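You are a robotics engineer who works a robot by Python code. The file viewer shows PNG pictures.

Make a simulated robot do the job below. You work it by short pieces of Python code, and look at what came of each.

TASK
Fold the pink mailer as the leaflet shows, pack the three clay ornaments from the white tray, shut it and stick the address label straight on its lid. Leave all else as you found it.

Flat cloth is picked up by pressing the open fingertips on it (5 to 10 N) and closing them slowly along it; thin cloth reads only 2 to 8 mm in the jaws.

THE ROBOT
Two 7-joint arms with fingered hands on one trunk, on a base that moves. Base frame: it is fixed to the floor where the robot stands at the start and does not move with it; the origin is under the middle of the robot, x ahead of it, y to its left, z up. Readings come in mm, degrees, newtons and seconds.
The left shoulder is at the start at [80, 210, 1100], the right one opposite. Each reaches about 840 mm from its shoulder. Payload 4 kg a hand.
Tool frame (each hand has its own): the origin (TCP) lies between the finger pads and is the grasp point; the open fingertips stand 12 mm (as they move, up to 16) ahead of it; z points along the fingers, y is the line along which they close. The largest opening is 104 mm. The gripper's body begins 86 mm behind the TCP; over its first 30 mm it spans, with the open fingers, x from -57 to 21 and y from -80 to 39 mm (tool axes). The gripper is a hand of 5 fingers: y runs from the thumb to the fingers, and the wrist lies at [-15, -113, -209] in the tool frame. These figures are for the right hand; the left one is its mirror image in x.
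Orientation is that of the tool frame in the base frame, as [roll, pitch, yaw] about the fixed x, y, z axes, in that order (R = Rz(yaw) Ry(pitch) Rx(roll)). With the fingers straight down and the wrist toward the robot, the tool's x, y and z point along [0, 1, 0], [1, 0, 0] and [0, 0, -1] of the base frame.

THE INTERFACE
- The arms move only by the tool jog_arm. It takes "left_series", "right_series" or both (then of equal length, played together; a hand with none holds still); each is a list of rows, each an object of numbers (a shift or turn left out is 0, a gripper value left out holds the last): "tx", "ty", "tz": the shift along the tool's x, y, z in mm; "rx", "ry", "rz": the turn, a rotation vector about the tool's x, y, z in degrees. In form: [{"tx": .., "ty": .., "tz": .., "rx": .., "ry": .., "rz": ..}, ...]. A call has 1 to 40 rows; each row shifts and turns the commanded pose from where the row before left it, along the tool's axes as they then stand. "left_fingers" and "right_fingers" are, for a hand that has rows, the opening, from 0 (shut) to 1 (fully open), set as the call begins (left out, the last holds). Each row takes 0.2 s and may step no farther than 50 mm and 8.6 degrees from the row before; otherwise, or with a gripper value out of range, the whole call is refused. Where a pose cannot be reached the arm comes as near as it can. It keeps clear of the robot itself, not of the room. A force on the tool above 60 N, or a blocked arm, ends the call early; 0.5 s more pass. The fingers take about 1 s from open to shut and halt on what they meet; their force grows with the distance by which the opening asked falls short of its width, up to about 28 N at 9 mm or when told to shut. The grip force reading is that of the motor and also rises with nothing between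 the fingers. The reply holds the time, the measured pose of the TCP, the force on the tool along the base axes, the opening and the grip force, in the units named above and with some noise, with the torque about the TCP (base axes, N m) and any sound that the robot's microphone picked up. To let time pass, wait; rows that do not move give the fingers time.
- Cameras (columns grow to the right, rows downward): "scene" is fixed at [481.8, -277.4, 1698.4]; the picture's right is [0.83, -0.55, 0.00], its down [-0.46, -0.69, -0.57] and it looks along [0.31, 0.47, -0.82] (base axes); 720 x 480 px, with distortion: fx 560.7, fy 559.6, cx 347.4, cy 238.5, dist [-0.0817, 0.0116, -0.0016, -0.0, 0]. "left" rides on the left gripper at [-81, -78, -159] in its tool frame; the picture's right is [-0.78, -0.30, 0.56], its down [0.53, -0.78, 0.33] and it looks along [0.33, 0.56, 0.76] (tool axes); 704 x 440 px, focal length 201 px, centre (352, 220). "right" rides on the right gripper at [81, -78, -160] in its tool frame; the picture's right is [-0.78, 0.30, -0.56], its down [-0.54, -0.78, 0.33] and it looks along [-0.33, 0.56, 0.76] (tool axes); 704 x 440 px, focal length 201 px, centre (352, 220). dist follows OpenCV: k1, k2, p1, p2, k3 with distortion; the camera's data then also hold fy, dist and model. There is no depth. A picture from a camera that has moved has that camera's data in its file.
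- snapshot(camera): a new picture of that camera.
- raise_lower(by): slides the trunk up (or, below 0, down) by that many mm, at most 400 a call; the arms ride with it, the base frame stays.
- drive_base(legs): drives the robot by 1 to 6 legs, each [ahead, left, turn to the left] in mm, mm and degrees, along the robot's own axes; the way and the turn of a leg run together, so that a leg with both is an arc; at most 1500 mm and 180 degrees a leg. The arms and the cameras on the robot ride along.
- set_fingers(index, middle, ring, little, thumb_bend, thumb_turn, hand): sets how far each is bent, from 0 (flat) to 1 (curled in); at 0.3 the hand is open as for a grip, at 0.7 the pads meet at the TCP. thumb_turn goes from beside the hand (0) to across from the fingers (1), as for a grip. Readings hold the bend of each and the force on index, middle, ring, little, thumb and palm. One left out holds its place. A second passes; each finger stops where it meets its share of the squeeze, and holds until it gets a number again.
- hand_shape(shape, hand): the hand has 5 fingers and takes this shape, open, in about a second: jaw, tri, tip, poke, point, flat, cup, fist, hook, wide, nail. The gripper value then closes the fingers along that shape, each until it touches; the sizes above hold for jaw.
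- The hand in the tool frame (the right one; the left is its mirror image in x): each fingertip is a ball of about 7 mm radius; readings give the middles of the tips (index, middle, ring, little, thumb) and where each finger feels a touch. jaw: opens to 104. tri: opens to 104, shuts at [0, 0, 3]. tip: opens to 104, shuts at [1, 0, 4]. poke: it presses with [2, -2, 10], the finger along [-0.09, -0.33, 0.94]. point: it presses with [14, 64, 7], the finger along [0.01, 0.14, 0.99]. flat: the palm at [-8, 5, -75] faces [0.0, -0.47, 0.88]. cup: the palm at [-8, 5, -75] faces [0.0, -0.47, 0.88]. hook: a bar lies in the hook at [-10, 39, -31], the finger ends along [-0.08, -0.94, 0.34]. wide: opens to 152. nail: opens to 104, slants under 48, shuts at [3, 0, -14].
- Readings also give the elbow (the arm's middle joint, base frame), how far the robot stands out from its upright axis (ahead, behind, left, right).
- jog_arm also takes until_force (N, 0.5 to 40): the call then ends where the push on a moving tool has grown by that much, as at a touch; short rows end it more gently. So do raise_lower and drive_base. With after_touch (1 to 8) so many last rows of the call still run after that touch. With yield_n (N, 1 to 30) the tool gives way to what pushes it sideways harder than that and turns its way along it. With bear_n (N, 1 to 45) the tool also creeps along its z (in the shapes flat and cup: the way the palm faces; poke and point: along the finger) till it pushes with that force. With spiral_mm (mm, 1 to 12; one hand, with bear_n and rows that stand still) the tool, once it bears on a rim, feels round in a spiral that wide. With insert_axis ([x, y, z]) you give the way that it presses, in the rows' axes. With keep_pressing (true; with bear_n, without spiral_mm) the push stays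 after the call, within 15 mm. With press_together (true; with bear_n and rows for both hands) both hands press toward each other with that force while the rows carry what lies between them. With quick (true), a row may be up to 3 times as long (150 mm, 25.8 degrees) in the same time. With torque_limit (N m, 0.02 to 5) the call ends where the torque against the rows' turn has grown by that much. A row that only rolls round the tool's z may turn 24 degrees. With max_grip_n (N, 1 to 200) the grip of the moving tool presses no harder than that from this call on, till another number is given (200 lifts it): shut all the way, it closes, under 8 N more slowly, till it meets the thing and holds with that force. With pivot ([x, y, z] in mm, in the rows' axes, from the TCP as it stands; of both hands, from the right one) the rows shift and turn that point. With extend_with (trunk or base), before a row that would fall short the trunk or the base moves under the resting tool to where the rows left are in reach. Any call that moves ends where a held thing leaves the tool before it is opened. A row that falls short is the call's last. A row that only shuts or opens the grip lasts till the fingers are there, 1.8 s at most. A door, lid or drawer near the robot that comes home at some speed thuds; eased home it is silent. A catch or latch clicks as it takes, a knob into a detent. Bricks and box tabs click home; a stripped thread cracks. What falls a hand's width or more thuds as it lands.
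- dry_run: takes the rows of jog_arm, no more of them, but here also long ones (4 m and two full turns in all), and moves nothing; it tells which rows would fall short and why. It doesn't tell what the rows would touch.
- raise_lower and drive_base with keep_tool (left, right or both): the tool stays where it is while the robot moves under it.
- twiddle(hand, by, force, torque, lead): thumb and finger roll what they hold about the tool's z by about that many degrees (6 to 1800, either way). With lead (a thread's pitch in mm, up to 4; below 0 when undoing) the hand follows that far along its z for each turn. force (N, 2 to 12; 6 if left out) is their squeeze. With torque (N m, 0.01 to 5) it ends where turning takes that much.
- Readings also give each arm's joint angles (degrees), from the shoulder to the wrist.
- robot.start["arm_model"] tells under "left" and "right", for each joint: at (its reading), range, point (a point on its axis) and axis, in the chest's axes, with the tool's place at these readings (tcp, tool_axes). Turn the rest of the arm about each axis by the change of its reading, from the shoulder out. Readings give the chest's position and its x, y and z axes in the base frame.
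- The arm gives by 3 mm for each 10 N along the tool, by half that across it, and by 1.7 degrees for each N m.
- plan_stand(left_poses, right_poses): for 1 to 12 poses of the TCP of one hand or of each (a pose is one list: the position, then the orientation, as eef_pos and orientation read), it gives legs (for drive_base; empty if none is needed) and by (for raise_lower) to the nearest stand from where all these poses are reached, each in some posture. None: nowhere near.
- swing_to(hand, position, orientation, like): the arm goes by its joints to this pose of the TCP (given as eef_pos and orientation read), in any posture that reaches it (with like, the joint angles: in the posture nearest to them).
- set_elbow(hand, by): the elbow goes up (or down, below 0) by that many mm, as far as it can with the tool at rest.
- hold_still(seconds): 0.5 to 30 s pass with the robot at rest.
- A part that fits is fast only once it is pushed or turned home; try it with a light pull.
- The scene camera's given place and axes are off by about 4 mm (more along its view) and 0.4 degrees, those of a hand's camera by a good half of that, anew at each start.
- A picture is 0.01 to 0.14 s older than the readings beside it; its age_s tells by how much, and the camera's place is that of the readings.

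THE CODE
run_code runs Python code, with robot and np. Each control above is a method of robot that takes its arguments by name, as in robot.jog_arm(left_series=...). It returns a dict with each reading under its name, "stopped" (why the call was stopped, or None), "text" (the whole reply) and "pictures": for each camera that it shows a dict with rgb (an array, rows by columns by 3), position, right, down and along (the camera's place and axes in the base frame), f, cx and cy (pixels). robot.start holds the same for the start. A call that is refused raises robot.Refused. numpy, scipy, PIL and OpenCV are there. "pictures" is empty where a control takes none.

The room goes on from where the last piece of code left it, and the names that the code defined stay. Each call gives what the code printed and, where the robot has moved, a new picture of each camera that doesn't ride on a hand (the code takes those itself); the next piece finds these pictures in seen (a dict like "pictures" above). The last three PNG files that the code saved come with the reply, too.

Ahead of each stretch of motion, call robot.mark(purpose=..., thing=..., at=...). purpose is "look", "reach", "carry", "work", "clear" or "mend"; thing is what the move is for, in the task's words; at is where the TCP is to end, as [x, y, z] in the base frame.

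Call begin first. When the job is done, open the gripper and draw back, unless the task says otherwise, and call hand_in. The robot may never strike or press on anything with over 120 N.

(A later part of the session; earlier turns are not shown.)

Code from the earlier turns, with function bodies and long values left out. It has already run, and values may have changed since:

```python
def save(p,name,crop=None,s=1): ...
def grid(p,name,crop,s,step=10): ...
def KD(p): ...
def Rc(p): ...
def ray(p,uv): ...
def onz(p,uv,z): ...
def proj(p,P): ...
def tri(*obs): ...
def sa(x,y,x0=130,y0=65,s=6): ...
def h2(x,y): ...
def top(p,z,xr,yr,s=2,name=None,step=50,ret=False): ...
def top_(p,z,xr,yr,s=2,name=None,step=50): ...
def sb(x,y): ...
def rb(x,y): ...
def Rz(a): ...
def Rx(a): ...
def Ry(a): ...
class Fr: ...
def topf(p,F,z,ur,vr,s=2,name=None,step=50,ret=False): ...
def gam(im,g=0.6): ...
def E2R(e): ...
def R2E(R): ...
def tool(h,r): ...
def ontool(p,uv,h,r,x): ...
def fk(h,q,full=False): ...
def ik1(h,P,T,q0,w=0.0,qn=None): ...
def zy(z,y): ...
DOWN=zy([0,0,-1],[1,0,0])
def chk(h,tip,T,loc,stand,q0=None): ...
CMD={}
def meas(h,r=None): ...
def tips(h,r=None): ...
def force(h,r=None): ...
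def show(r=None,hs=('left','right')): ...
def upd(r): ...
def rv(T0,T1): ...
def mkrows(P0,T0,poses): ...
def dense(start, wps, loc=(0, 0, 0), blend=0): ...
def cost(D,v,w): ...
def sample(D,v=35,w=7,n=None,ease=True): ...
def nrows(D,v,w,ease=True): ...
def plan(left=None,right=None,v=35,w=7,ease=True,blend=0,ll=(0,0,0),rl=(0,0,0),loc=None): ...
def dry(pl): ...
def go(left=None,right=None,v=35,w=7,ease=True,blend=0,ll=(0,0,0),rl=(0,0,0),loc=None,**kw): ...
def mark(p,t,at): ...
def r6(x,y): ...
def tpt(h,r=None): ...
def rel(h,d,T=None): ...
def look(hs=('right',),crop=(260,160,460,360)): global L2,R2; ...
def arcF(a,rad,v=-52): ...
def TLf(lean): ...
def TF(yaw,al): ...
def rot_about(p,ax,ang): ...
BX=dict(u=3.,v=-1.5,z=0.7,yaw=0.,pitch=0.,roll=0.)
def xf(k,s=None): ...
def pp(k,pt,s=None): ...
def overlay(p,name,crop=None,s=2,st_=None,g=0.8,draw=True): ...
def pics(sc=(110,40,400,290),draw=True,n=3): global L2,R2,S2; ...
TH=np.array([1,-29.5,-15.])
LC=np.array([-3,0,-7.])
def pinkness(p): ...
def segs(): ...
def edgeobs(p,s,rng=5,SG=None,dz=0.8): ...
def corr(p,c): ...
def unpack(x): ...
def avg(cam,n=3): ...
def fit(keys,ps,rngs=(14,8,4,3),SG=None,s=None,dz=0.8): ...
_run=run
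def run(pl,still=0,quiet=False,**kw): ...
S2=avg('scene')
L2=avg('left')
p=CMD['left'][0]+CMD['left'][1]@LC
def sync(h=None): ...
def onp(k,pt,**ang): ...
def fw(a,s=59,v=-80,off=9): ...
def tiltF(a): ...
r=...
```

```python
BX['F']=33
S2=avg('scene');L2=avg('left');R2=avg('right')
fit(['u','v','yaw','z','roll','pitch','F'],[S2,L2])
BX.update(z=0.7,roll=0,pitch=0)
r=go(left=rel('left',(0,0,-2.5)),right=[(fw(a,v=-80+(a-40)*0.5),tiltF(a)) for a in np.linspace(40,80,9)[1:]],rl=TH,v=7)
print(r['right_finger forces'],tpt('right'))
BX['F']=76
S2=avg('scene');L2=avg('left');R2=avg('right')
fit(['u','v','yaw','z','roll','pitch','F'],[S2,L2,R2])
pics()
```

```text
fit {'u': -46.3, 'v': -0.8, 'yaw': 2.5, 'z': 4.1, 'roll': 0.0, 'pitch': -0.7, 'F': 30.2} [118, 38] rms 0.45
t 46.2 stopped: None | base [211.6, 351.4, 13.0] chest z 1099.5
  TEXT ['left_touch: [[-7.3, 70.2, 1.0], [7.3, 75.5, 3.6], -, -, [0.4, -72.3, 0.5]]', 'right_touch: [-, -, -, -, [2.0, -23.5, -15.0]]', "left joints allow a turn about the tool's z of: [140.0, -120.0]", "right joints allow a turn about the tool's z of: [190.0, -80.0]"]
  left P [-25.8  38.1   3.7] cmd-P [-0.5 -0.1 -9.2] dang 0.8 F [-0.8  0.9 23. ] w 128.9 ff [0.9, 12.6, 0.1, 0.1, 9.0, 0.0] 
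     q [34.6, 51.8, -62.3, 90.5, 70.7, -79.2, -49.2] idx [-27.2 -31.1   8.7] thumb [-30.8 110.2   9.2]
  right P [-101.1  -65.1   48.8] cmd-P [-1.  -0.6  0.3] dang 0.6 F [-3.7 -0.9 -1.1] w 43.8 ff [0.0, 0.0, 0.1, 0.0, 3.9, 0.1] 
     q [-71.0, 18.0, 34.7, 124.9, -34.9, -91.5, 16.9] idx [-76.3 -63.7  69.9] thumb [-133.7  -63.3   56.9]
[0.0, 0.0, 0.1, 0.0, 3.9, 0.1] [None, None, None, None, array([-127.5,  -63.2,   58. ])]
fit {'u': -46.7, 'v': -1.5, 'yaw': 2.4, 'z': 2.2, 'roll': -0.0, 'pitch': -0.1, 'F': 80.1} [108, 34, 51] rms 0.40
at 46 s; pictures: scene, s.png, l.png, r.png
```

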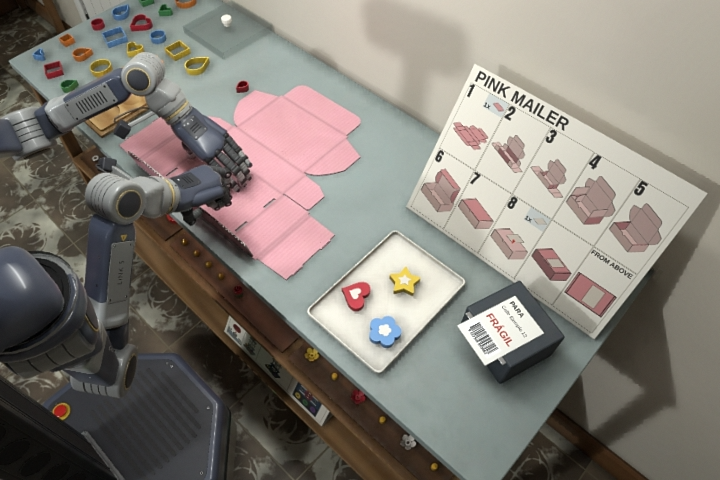

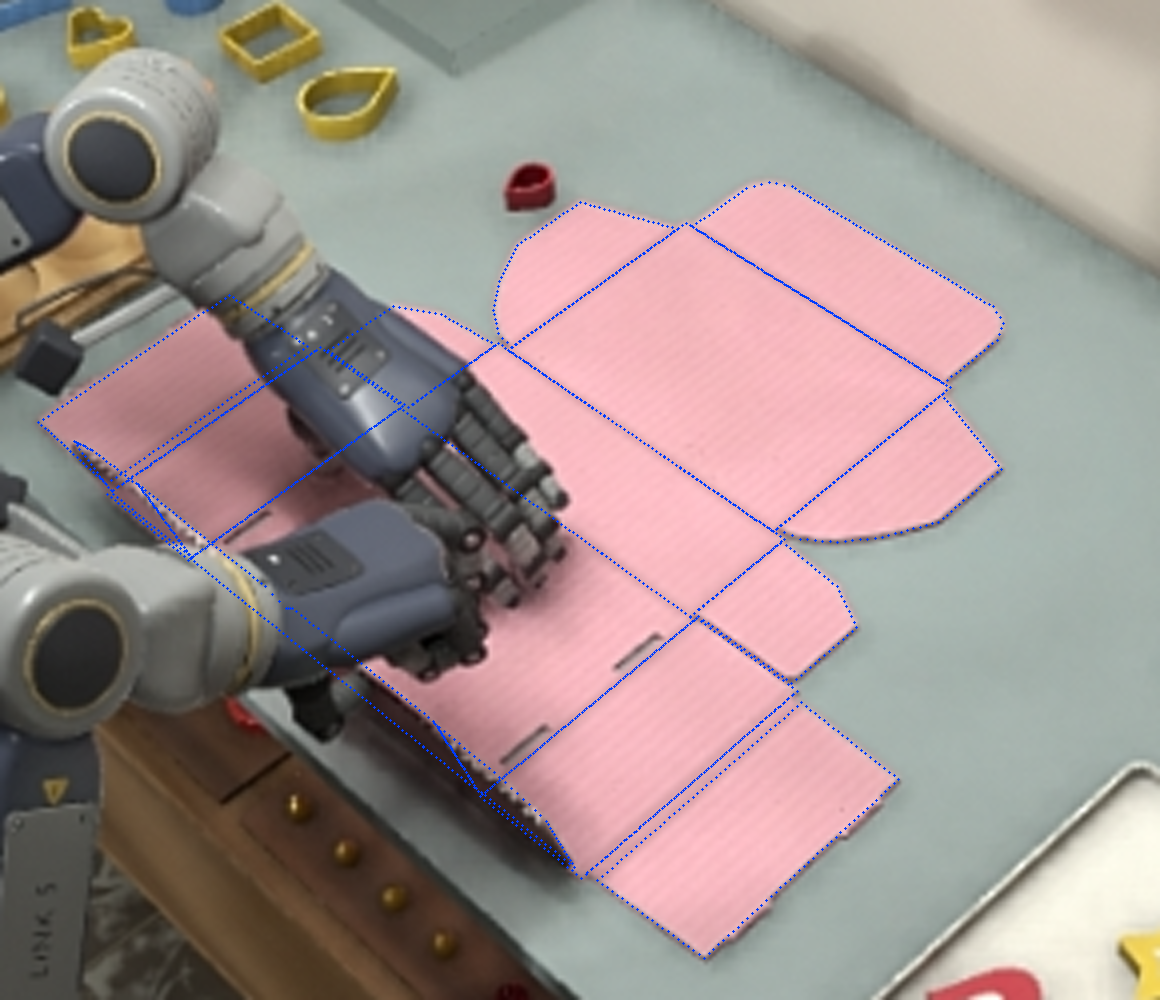

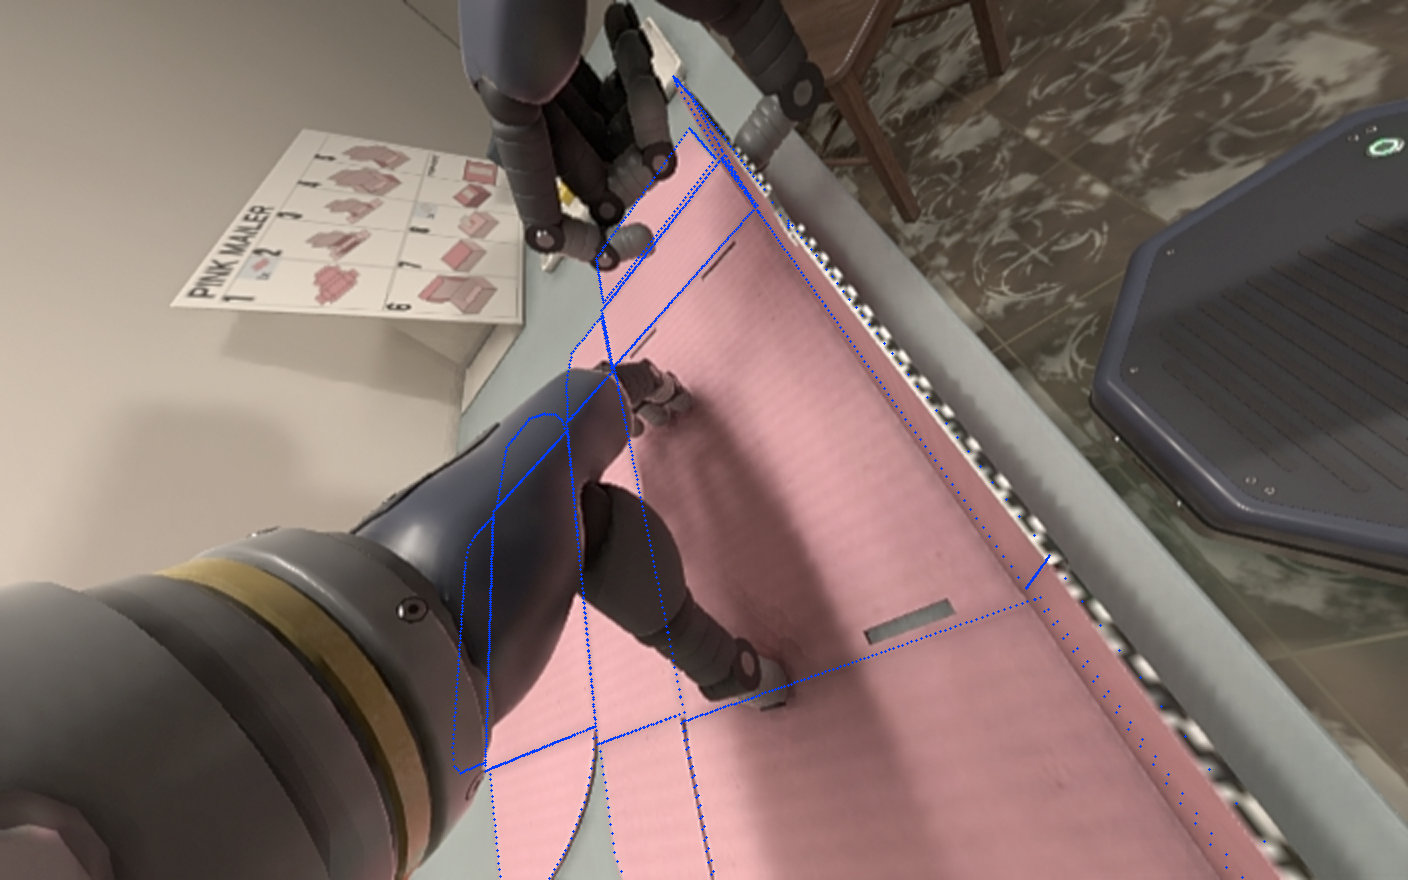

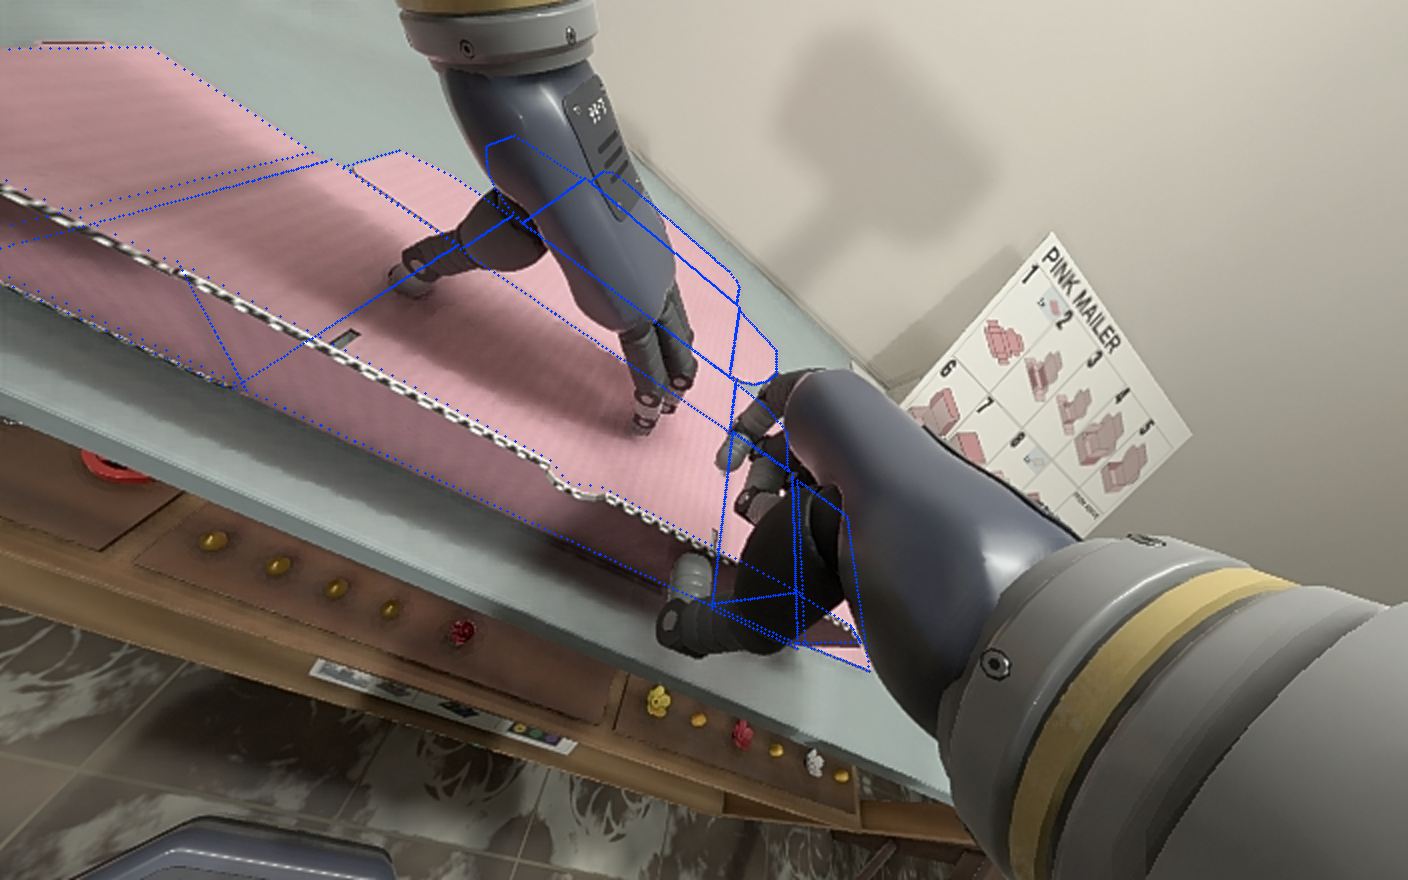

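```python
r=go(right=[(fw(a,v=-60),tiltF(a)) for a in np.linspace(80,112,7)[1:]],rl=TH,v=7,quiet=True)
print(r['right_finger forces'],tpt('right'))
BX['F']=112
S2=avg('scene');L2=avg('left');R2=avg('right')
fit(['u','v','yaw','z','F'],[S2,L2,R2])
r=go(right=[(fw(a,v=-60),tiltF(112)) for a in (100,90,80)],rl=TH,v=10)
print(r['right_finger forces'],tpt('right'))
BX['F']=90
S2=avg('scene');L2=avg('left');R2=avg('right')
fit(['u','v','yaw','z','F'],[S2,L2,R2])
pics()
```

```text
[0.0, 0.0, 0.0, 0.0, 3.7, 0.1] [None, None, None, None, array([-95.5, -64.9,  51.2])]
fit {'u': -46.6, 'v': -0.6, 'yaw': 2.4, 'z': 1.3, 'F': 109.9} [96, 26, 58] rms 0.41
t 49.4 stopped: None | base [211.7, 351.4, 13.0] chest z 1100.4
  TEXT ['left_touch: [[-6.3, 71.4, 1.2], [7.1, 75.1, 2.6], -, -, [-1.1, -73.2, -0.9]]', 'right_touch: [-, -, -, -, [1.0, -23.7, -15.2]]', "right joints allow a turn about the tool's z of: [180.0, -70.0]"]
  right P [-101.   -64.4   45.9] cmd-P [-2.3 -0.9  1.4] dang 0.2 F [-1.8  0.1  0.1] w 44.0 ff [0.1, 0.0, 0.0, 0.0, 1.2, 0.0] 
     q [-69.7, 23.3, 36.3, 122.4, -34.9, -96.1, 12.6] idx [-74.3 -63.2  64.6] thumb [-131.5  -63.2   56.9]
[0.1, 0.0, 0.0, 0.0, 1.2, 0.0] [None, None, None, None, array([-126.6,  -63.4,   57.7])]
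fit {'u': -46.5, 'v': -0.8, 'yaw': 2.5, 'z': 0.9, 'F': 81.3} [103, 26, 53] rms 0.46
at 49 s; pictures: scene, s.png, l.png, r.png
```

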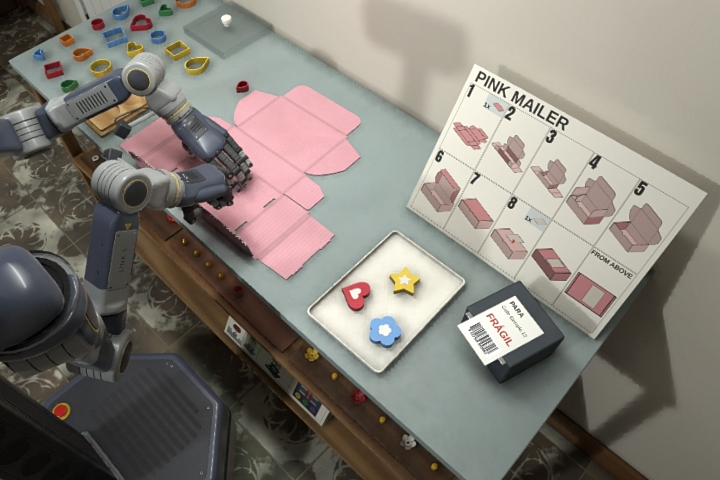

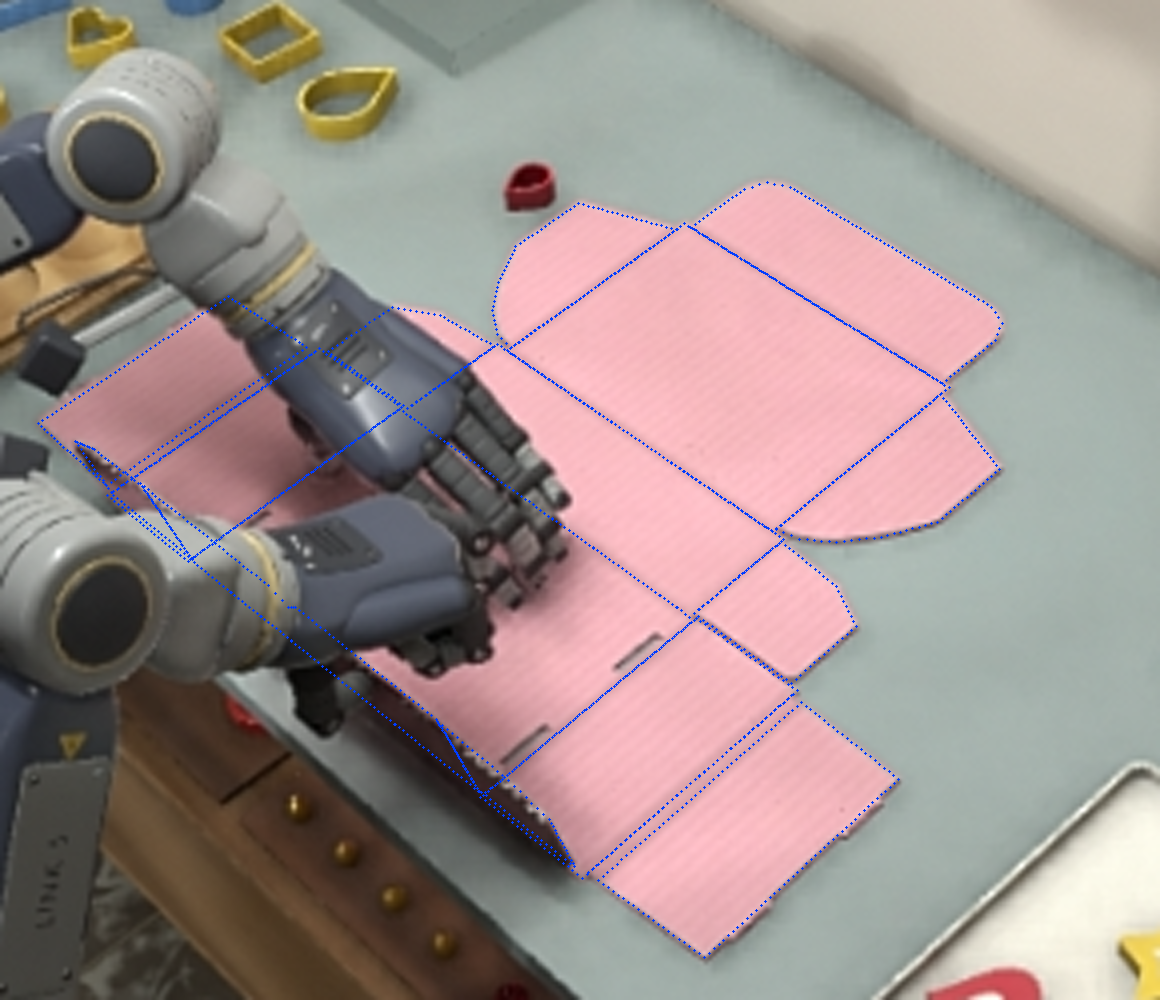

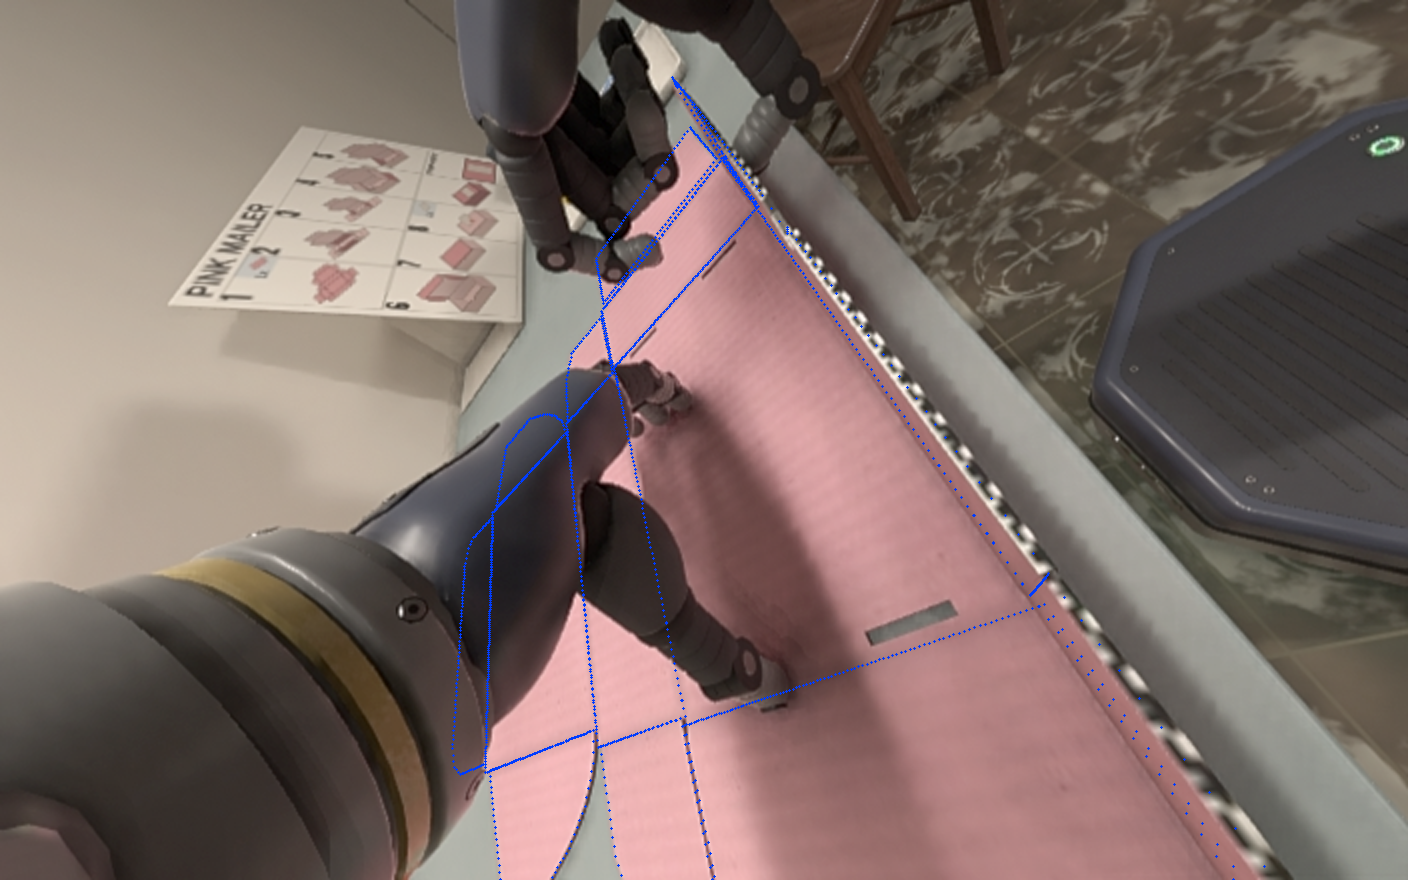

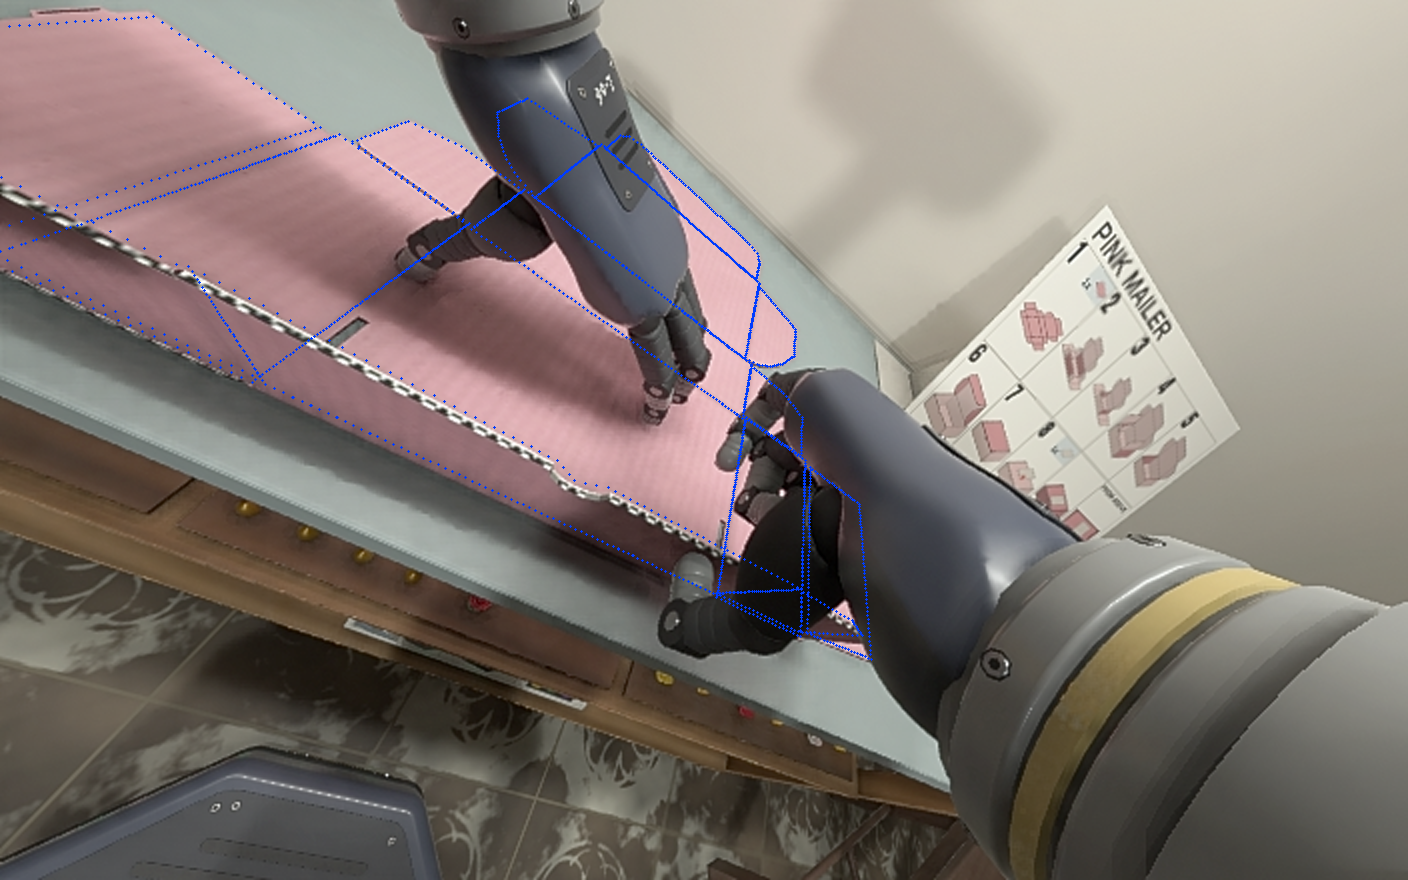

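```python
r=go(right=[(fw(a,v=-62),tiltF(a)) for a in np.linspace(80,140,11)[1:]],rl=TH,v=9,still=3,quiet=True)
print(r['right_finger forces'],tpt('right'))
BX['F']=139
S2=avg('scene');L2=avg('left');R2=avg('right')
fit(['u','v','yaw','z','F'],[S2,L2,R2])
r=go(right=[(fw(a,v=-62),tiltF(112)) for a in (130,120,110,100,90,80)],rl=TH,v=12)
print(r['right_finger forces'],tpt('right'))
BX['F']=90
S2=avg('scene');L2=avg('left');R2=avg('right')
fit(['u','v','yaw','z','F'],[S2,L2,R2])
overlay(R2,'r.png')
```

```text
[0.0, 0.0, 0.1, 0.0, 12.7, 0.1] [None, None, None, None, array([-72.6, -67.1,  39.6])]
fit {'u': -46.2, 'v': -0.7, 'yaw': 2.6, 'z': 1.0, 'F': 111.5} [98, 22, 53] rms 0.47
t 54.0 stopped: None | base [211.7, 351.4, 13.0] chest z 1098.7
  TEXT ['left_touch: [[-6.7, 70.5, 1.6], [7.1, 75.5, 3.0], -, -, [-1.1, -73.0, -1.4]]', 'right_touch: [-, -, -, -, [1.5, -23.0, -14.6]]', "right joints allow a turn about the tool's z of: [190.0, -70.0]"]
  right P [-100.4  -66.7   46.9] cmd-P [-2.  -1.   0.1] dang 0.1 F [-0.7  0.1 -0.2] w 43.5 ff [0.0, 0.0, 0.1, 0.1, 0.7, 0.1] 
     q [-69.5, 23.5, 36.8, 122.8, -34.6, -96.1, 11.8] idx [-73.7 -65.3  65.6] thumb [-132.3  -65.1   57.8]
[0.0, 0.0, 0.1, 0.1, 0.7, 0.1] [None, None, None, None, array([-125.2,  -65.3,   58.2])]
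fit {'u': -46.1, 'v': -0.0, 'yaw': 2.5, 'z': 1.2, 'F': 91.4} [107, 19, 56] rms 0.54
at 54 s; pictures: scene, r.png
```

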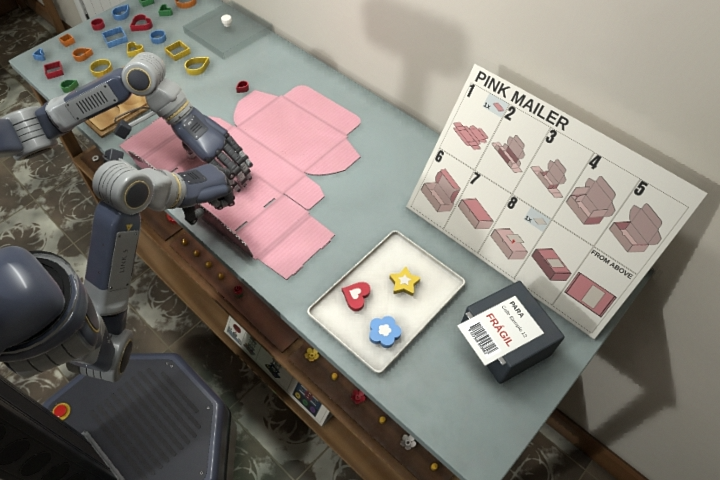

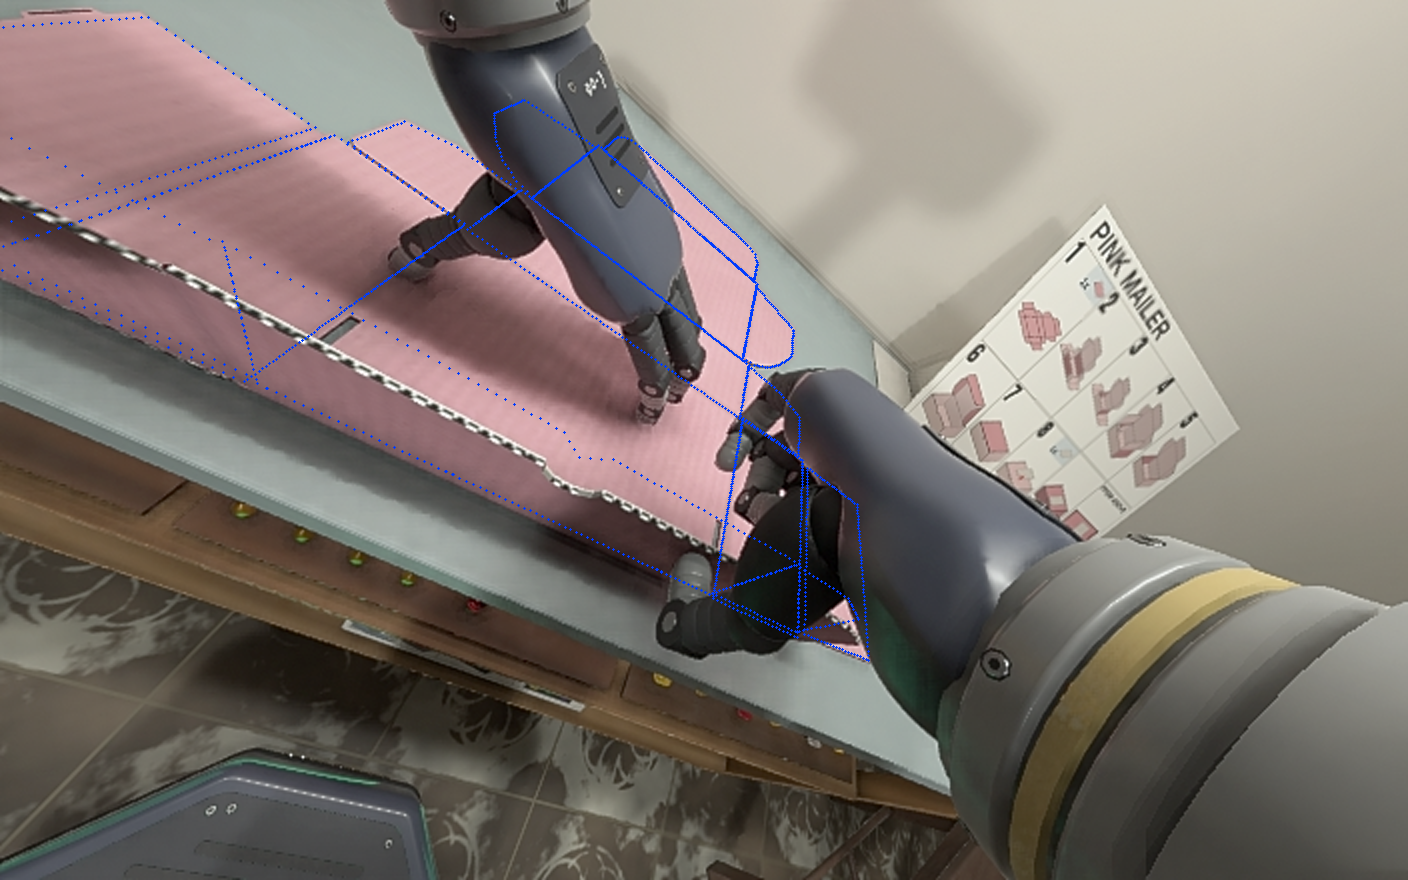

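```python
BX['F']=81.5
for t in (1,4):
    r=upd(robot.hold_still(seconds=t)); print(r['t'],r['right_finger forces'],force('right'),tpt('right'))
    print([robot.snapshot(camera='right').get('right_finger forces',[None]*5)[4] for i in range(6)])
```

```text
55.0 [0.1, 0.0, 0.1, 0.0, 0.7, 0.1] [-0.8  0.3  0.6] [None, None, None, None, array([-124.4,  -65.9,   58.6])]
[None, None, None, None, None, None]
59.0 [0.0, 0.0, 0.0, 0.0, 0.4, 0.0] [-0.8 -0.3  0.1] [None, None, None, None, array([-125. ,  -65.7,   58.4])]
[None, None, None, None, None, None]
at 59 s; pictures: scene
```

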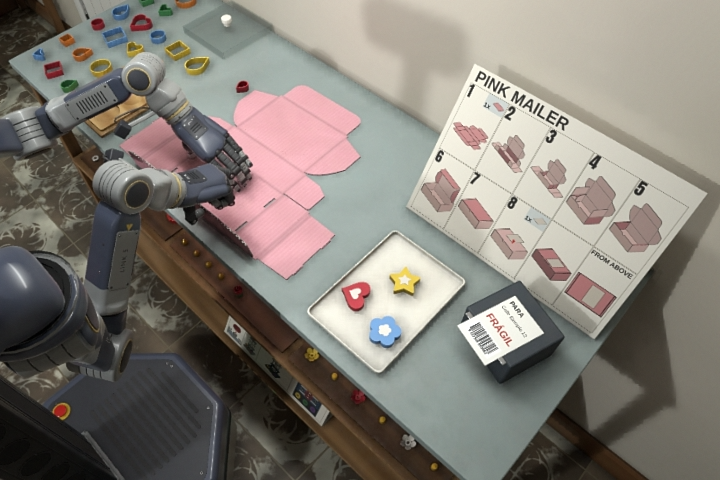

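```python
for t in (1,1,1,1,1,1):
    r=upd(robot.hold_still(seconds=t)); print(r['t'],r['right_finger forces'][4],force('right'),r['right_ft_torque'])
```

```text
60.0 0.9 [-1.8  0.1  0.5] [0.01, 0.02, -0.01]
61.0 1.1 [-0.1  0.2  0.9] [0.0, -0.03, 0.02]
62.0 0.7 [-0.2 -0.4  0.3] [0.0, -0.02, -0.01]
63.0 0.6 [-0.4 -0.3  0.2] [-0.04, 0.02, 0.04]
64.0 0.6 [-0.3  0.6  0.3] [0.0, 0.02, 0.03]
65.0 0.9 [-1.4 -0.4  0. ] [0.02, 0.01, 0.0]
at 65 s; pictures: scene
```

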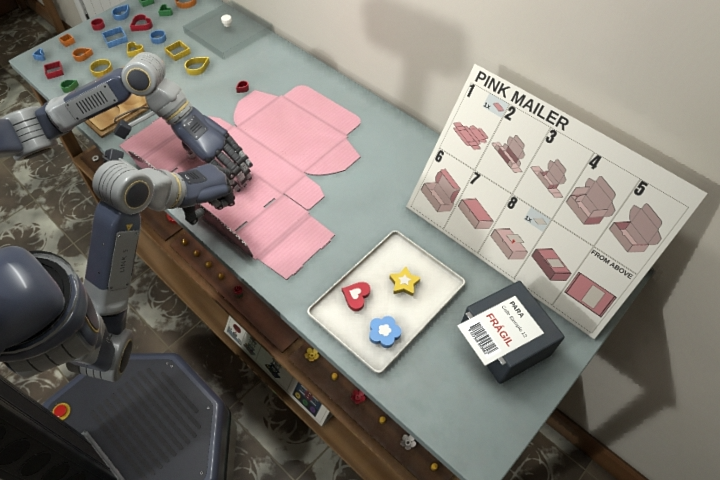

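```python
mark('clear','front wall of the pink mailer',(-90,-190,120))
r=go(right=[((-146,-68,62),None),((-146,-85,100),None),((-110,-200,125),Rz(25)@Ry(-15)@DOWN)],rl=TH,v=28,blend=15)
r=upd(robot.hand_shape(shape='flat',hand='right')); print(r['right_fingertips'],r['right_bend'])
BX['F']=74
S2=avg('scene');L2=avg('left');R2=avg('right')
fit(['u','v','yaw','F'],[S2,L2,R2],rngs=(8,4,3))
pics()
```

```text
t 66.9 stopped: None | base [211.7, 351.4, 13.0] chest z 1099.0
  TEXT ['left_touch: [[-7.0, 70.3, 0.7], [6.8, 75.2, 3.6], -, -, [-1.2, -73.5, -0.7]]', "right joints allow a turn about the tool's z of: [200.0, -210.0]"]
  right P [ -79.9 -187.6  116.5] cmd-P [-0.3  0.3  1.6] dang 0.3 F [ 0.1 -0.4 -0.1] w 43.2 ff [0.0, 0.0, 0.1, 0.0, 0.0, 0.0] 
     q [-25.8, 35.4, 39.7, 129.3, 10.6, -115.4, -33.2] idx [ -58.5 -176.   138.2] thumb [-109.5 -199.2  124.1]
[[11.3, 94.4, -21.5], [-10.9, 104.2, -17.0], [-31.9, 91.2, -18.4], [-57.3, 69.6, -30.1], [47.9, 53.1, -47.3]] [0.02, 0.01, 0.06, 0.12, 0.34, 0.19]
fit {'u': -45.5, 'v': -0.6, 'yaw': 2.6, 'F': 72.6} [107, 50, 72] rms 0.62
at 68 s; pictures: scene, s.png, l.png, r.png
```

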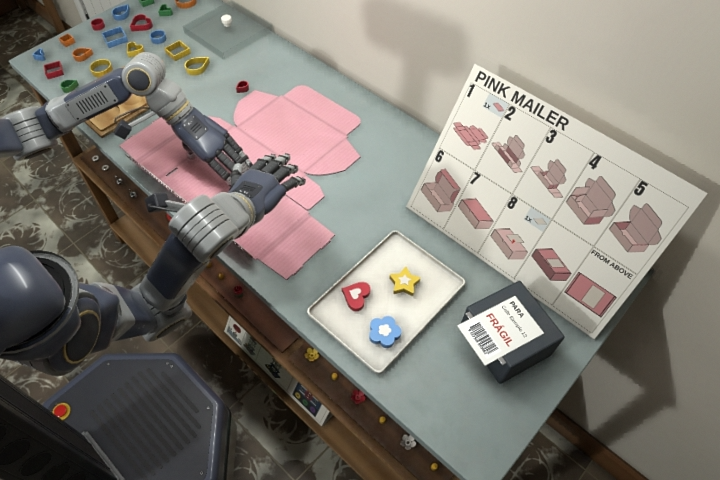

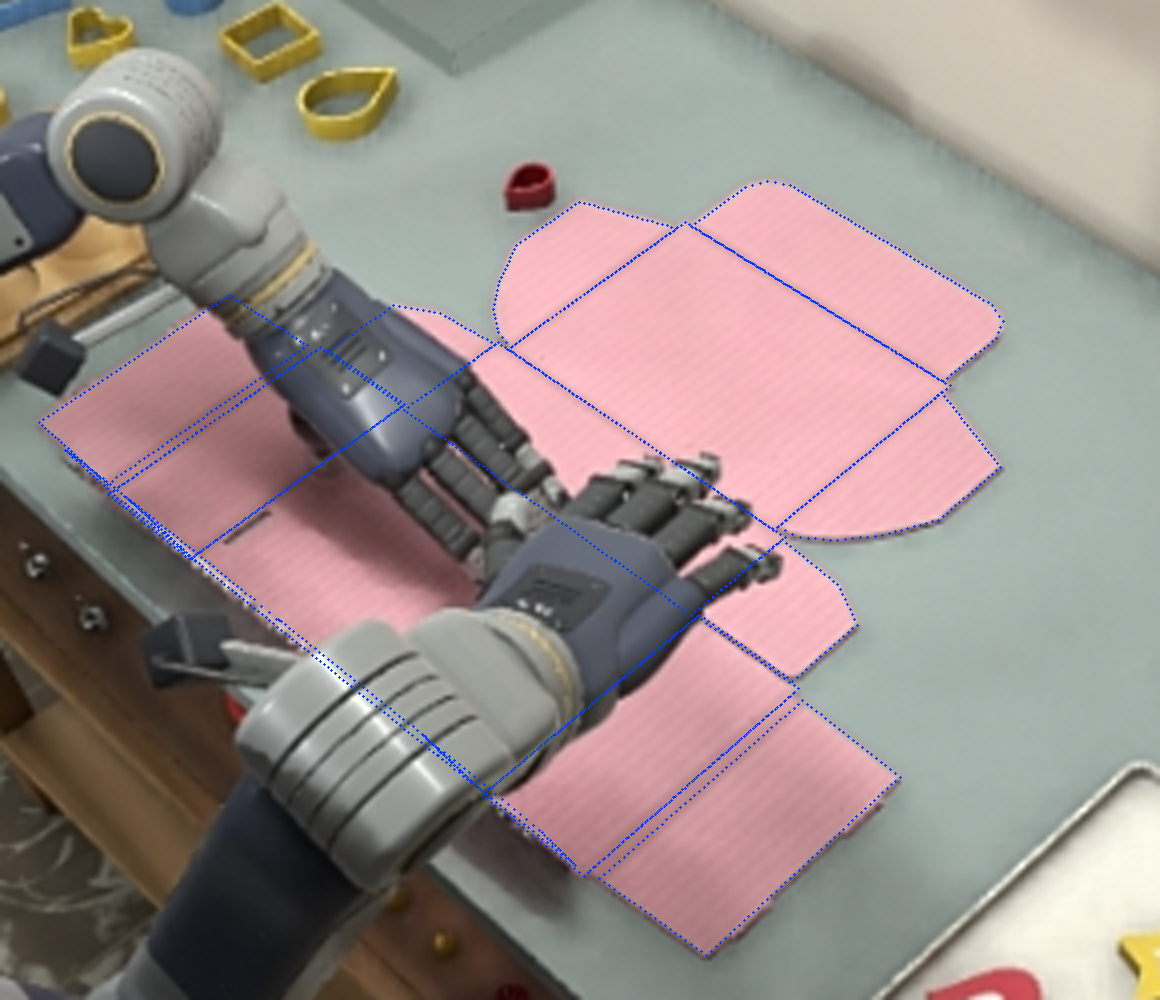

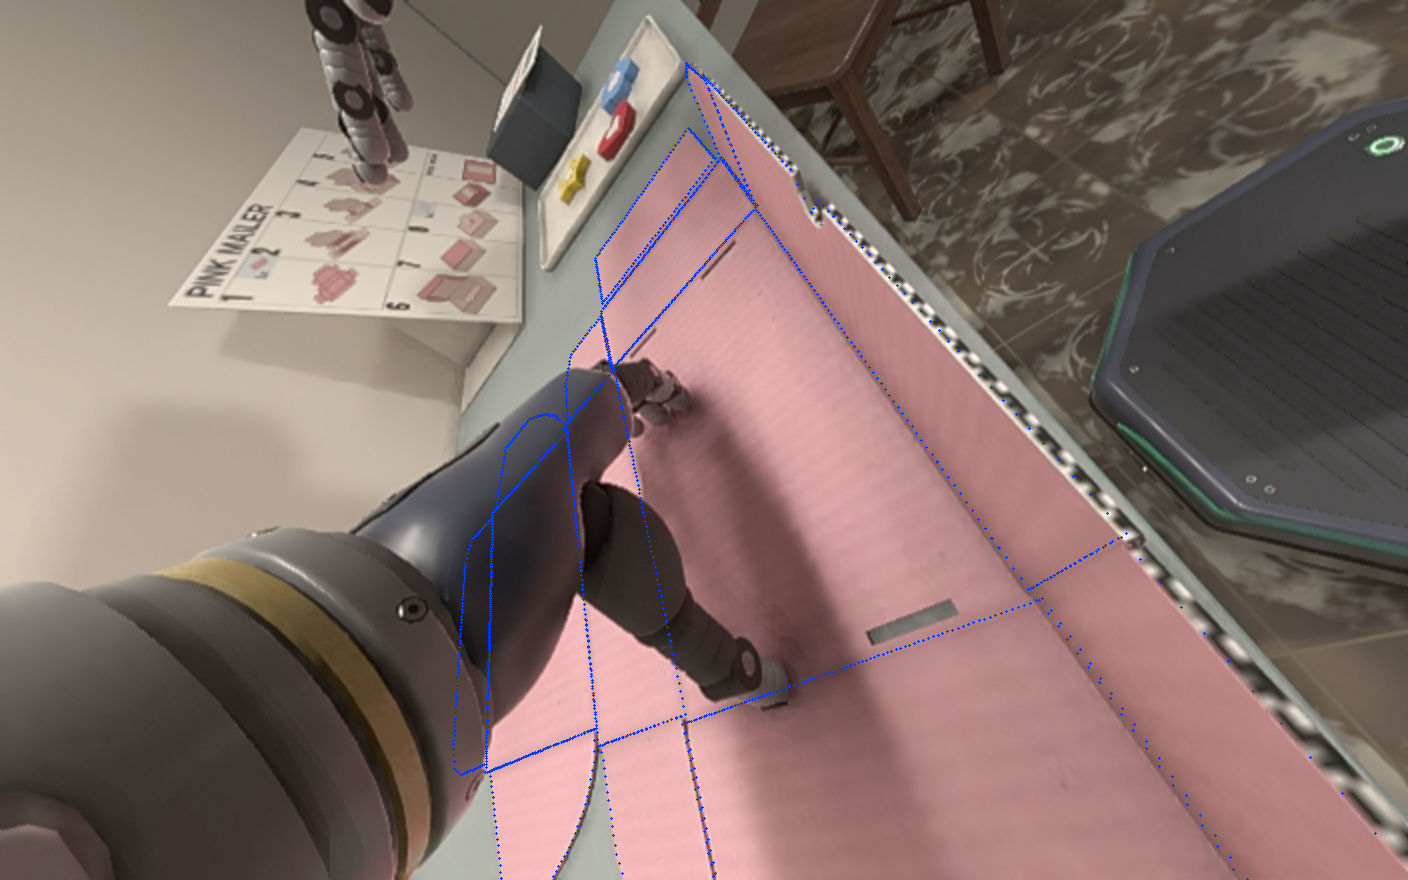

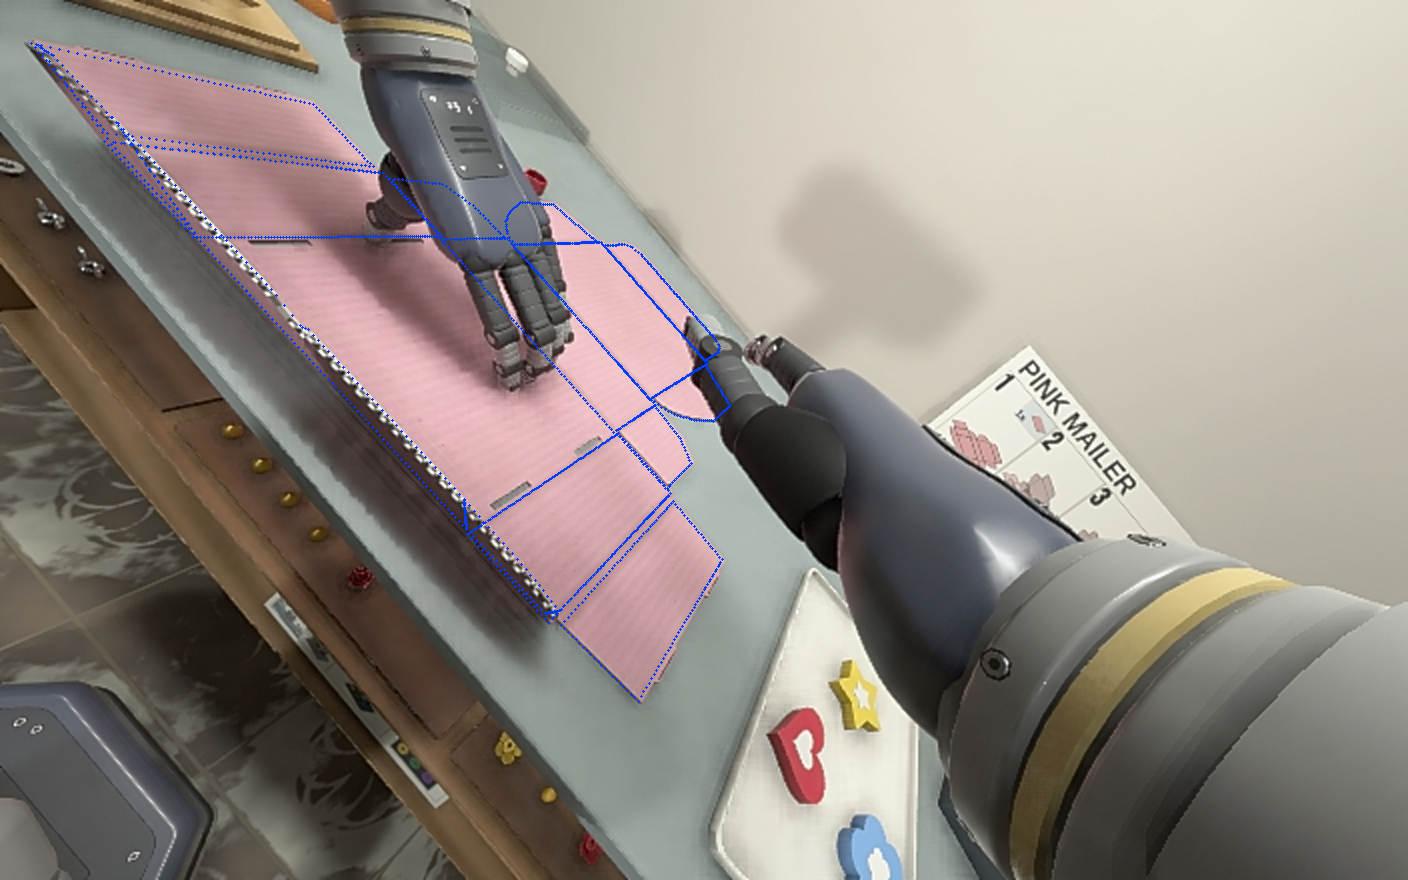

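```python
IF=np.array([11.3,94.4,-21.5]); TFL=np.array([47.9,53.1,-47.3])
p0=CMD['left'][0]+CMD['left'][1]@LC; print(p0)
c=np.array([BX['u'],BX['v'],0]); p1=Rz(-2.6)@(p0-c)+c+[-70,0,0]
pl=plan(left=[(p0+[-3,0,0],TLf(17)),(p1,Rz(-2.6)@TLf(17))],right=[((80,-200,100),TF(50,10)),((125,-205,38),TF(65,5))],ll=LC,rl=IF,v=12,blend=25)
print(len(pl['left'])); dry(pl)
```

```text
[-30.4  37.8   0.9]
23
every row is in reach
left fingertips at the last pose, as now bent (base frame): [[629.0, 433.0, 816.0], [645.0, 437.0, 820.0], [659.0, 440.0, 829.0], [667.0, 446.0, 852.0], [599.0, 573.0, 818.0]]
right fingertips at the last pose, as now bent (base frame): [[886.0, 316.0, 858.0], [910.0, 323.0, 858.0], [928.0, 305.0, 853.0], [947.0, 276.0, 856.0], [840.0, 277.0, 865.0]]
at 68 s; pictures: scene
```

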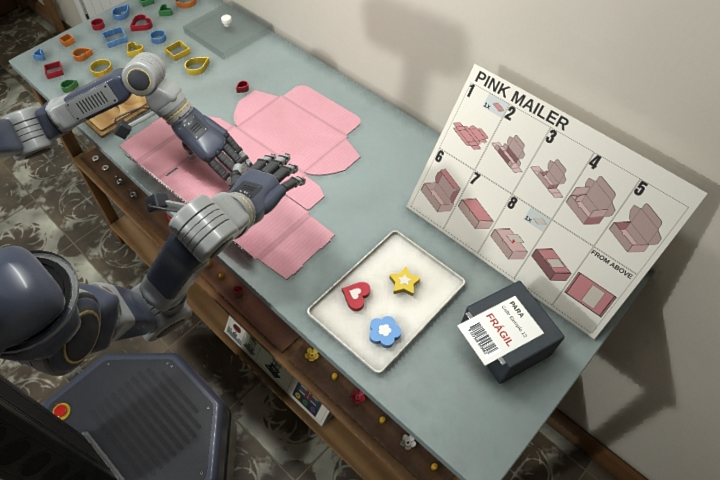

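```python
mark('work','pink mailer',p1)
r=go(left=[(p0+[-3,0,0],TLf(17)),(p1,Rz(-2.6)@TLf(17))],right=[((80,-200,100),TF(50,10)),((125,-205,38),TF(65,5))],ll=LC,rl=IF,v=18,blend=15)
BX['u']-=60; BX['yaw']=0.5
S2=avg('scene');L2=avg('left');R2=avg('right')
fit(['u','v','yaw'],[S2,L2,R2])
pics()
```

```text
t 72.3 stopped: None | base [211.7, 351.4, 13.0] chest z 1100.3
  TEXT ['left_touch: [[-7.2, 76.8, 0.3], -, -, -, [-4.2, -75.1, -1.4]]', "left joints allow a turn about the tool's z of: [180.0, -220.0]", "right joints allow a turn about the tool's z of: [210.0, -30.0]"]
  left P [-90.5  36.    2. ] cmd-P [-3.3  1.  -6.9] dang 1.0 F [ 8.2 -0.5 25.9] w 128.9 ff [12.9, 0.1, 0.0, 0.1, 12.8, 0.1] 
     q [46.2, 42.4, -70.7, 110.9, 60.9, -79.6, -47.0] idx [-93.6 -36.    6.9] thumb [-95.8 107.7   6.4]
  right P [ 103.2 -279.5  -19.7] cmd-P [-1.2 -1.4  1. ] dang 0.3 F [-0.4 -0.   0.1] w 0.0 ff [0.0, 0.0, 0.1, 0.0, 0.0, 0.2] 
     q [12.2, 56.3, 36.5, 42.6, 30.4, -100.2, -93.1] idx [ 125.7 -203.4   39.4] thumb [  80.5 -231.9   45.1]
fit {'u': -97.9, 'v': -3.5, 'yaw': 4.6} [90, 30, 78] rms 0.80
at 72 s; pictures: scene, s.png, l.png, r.png
```

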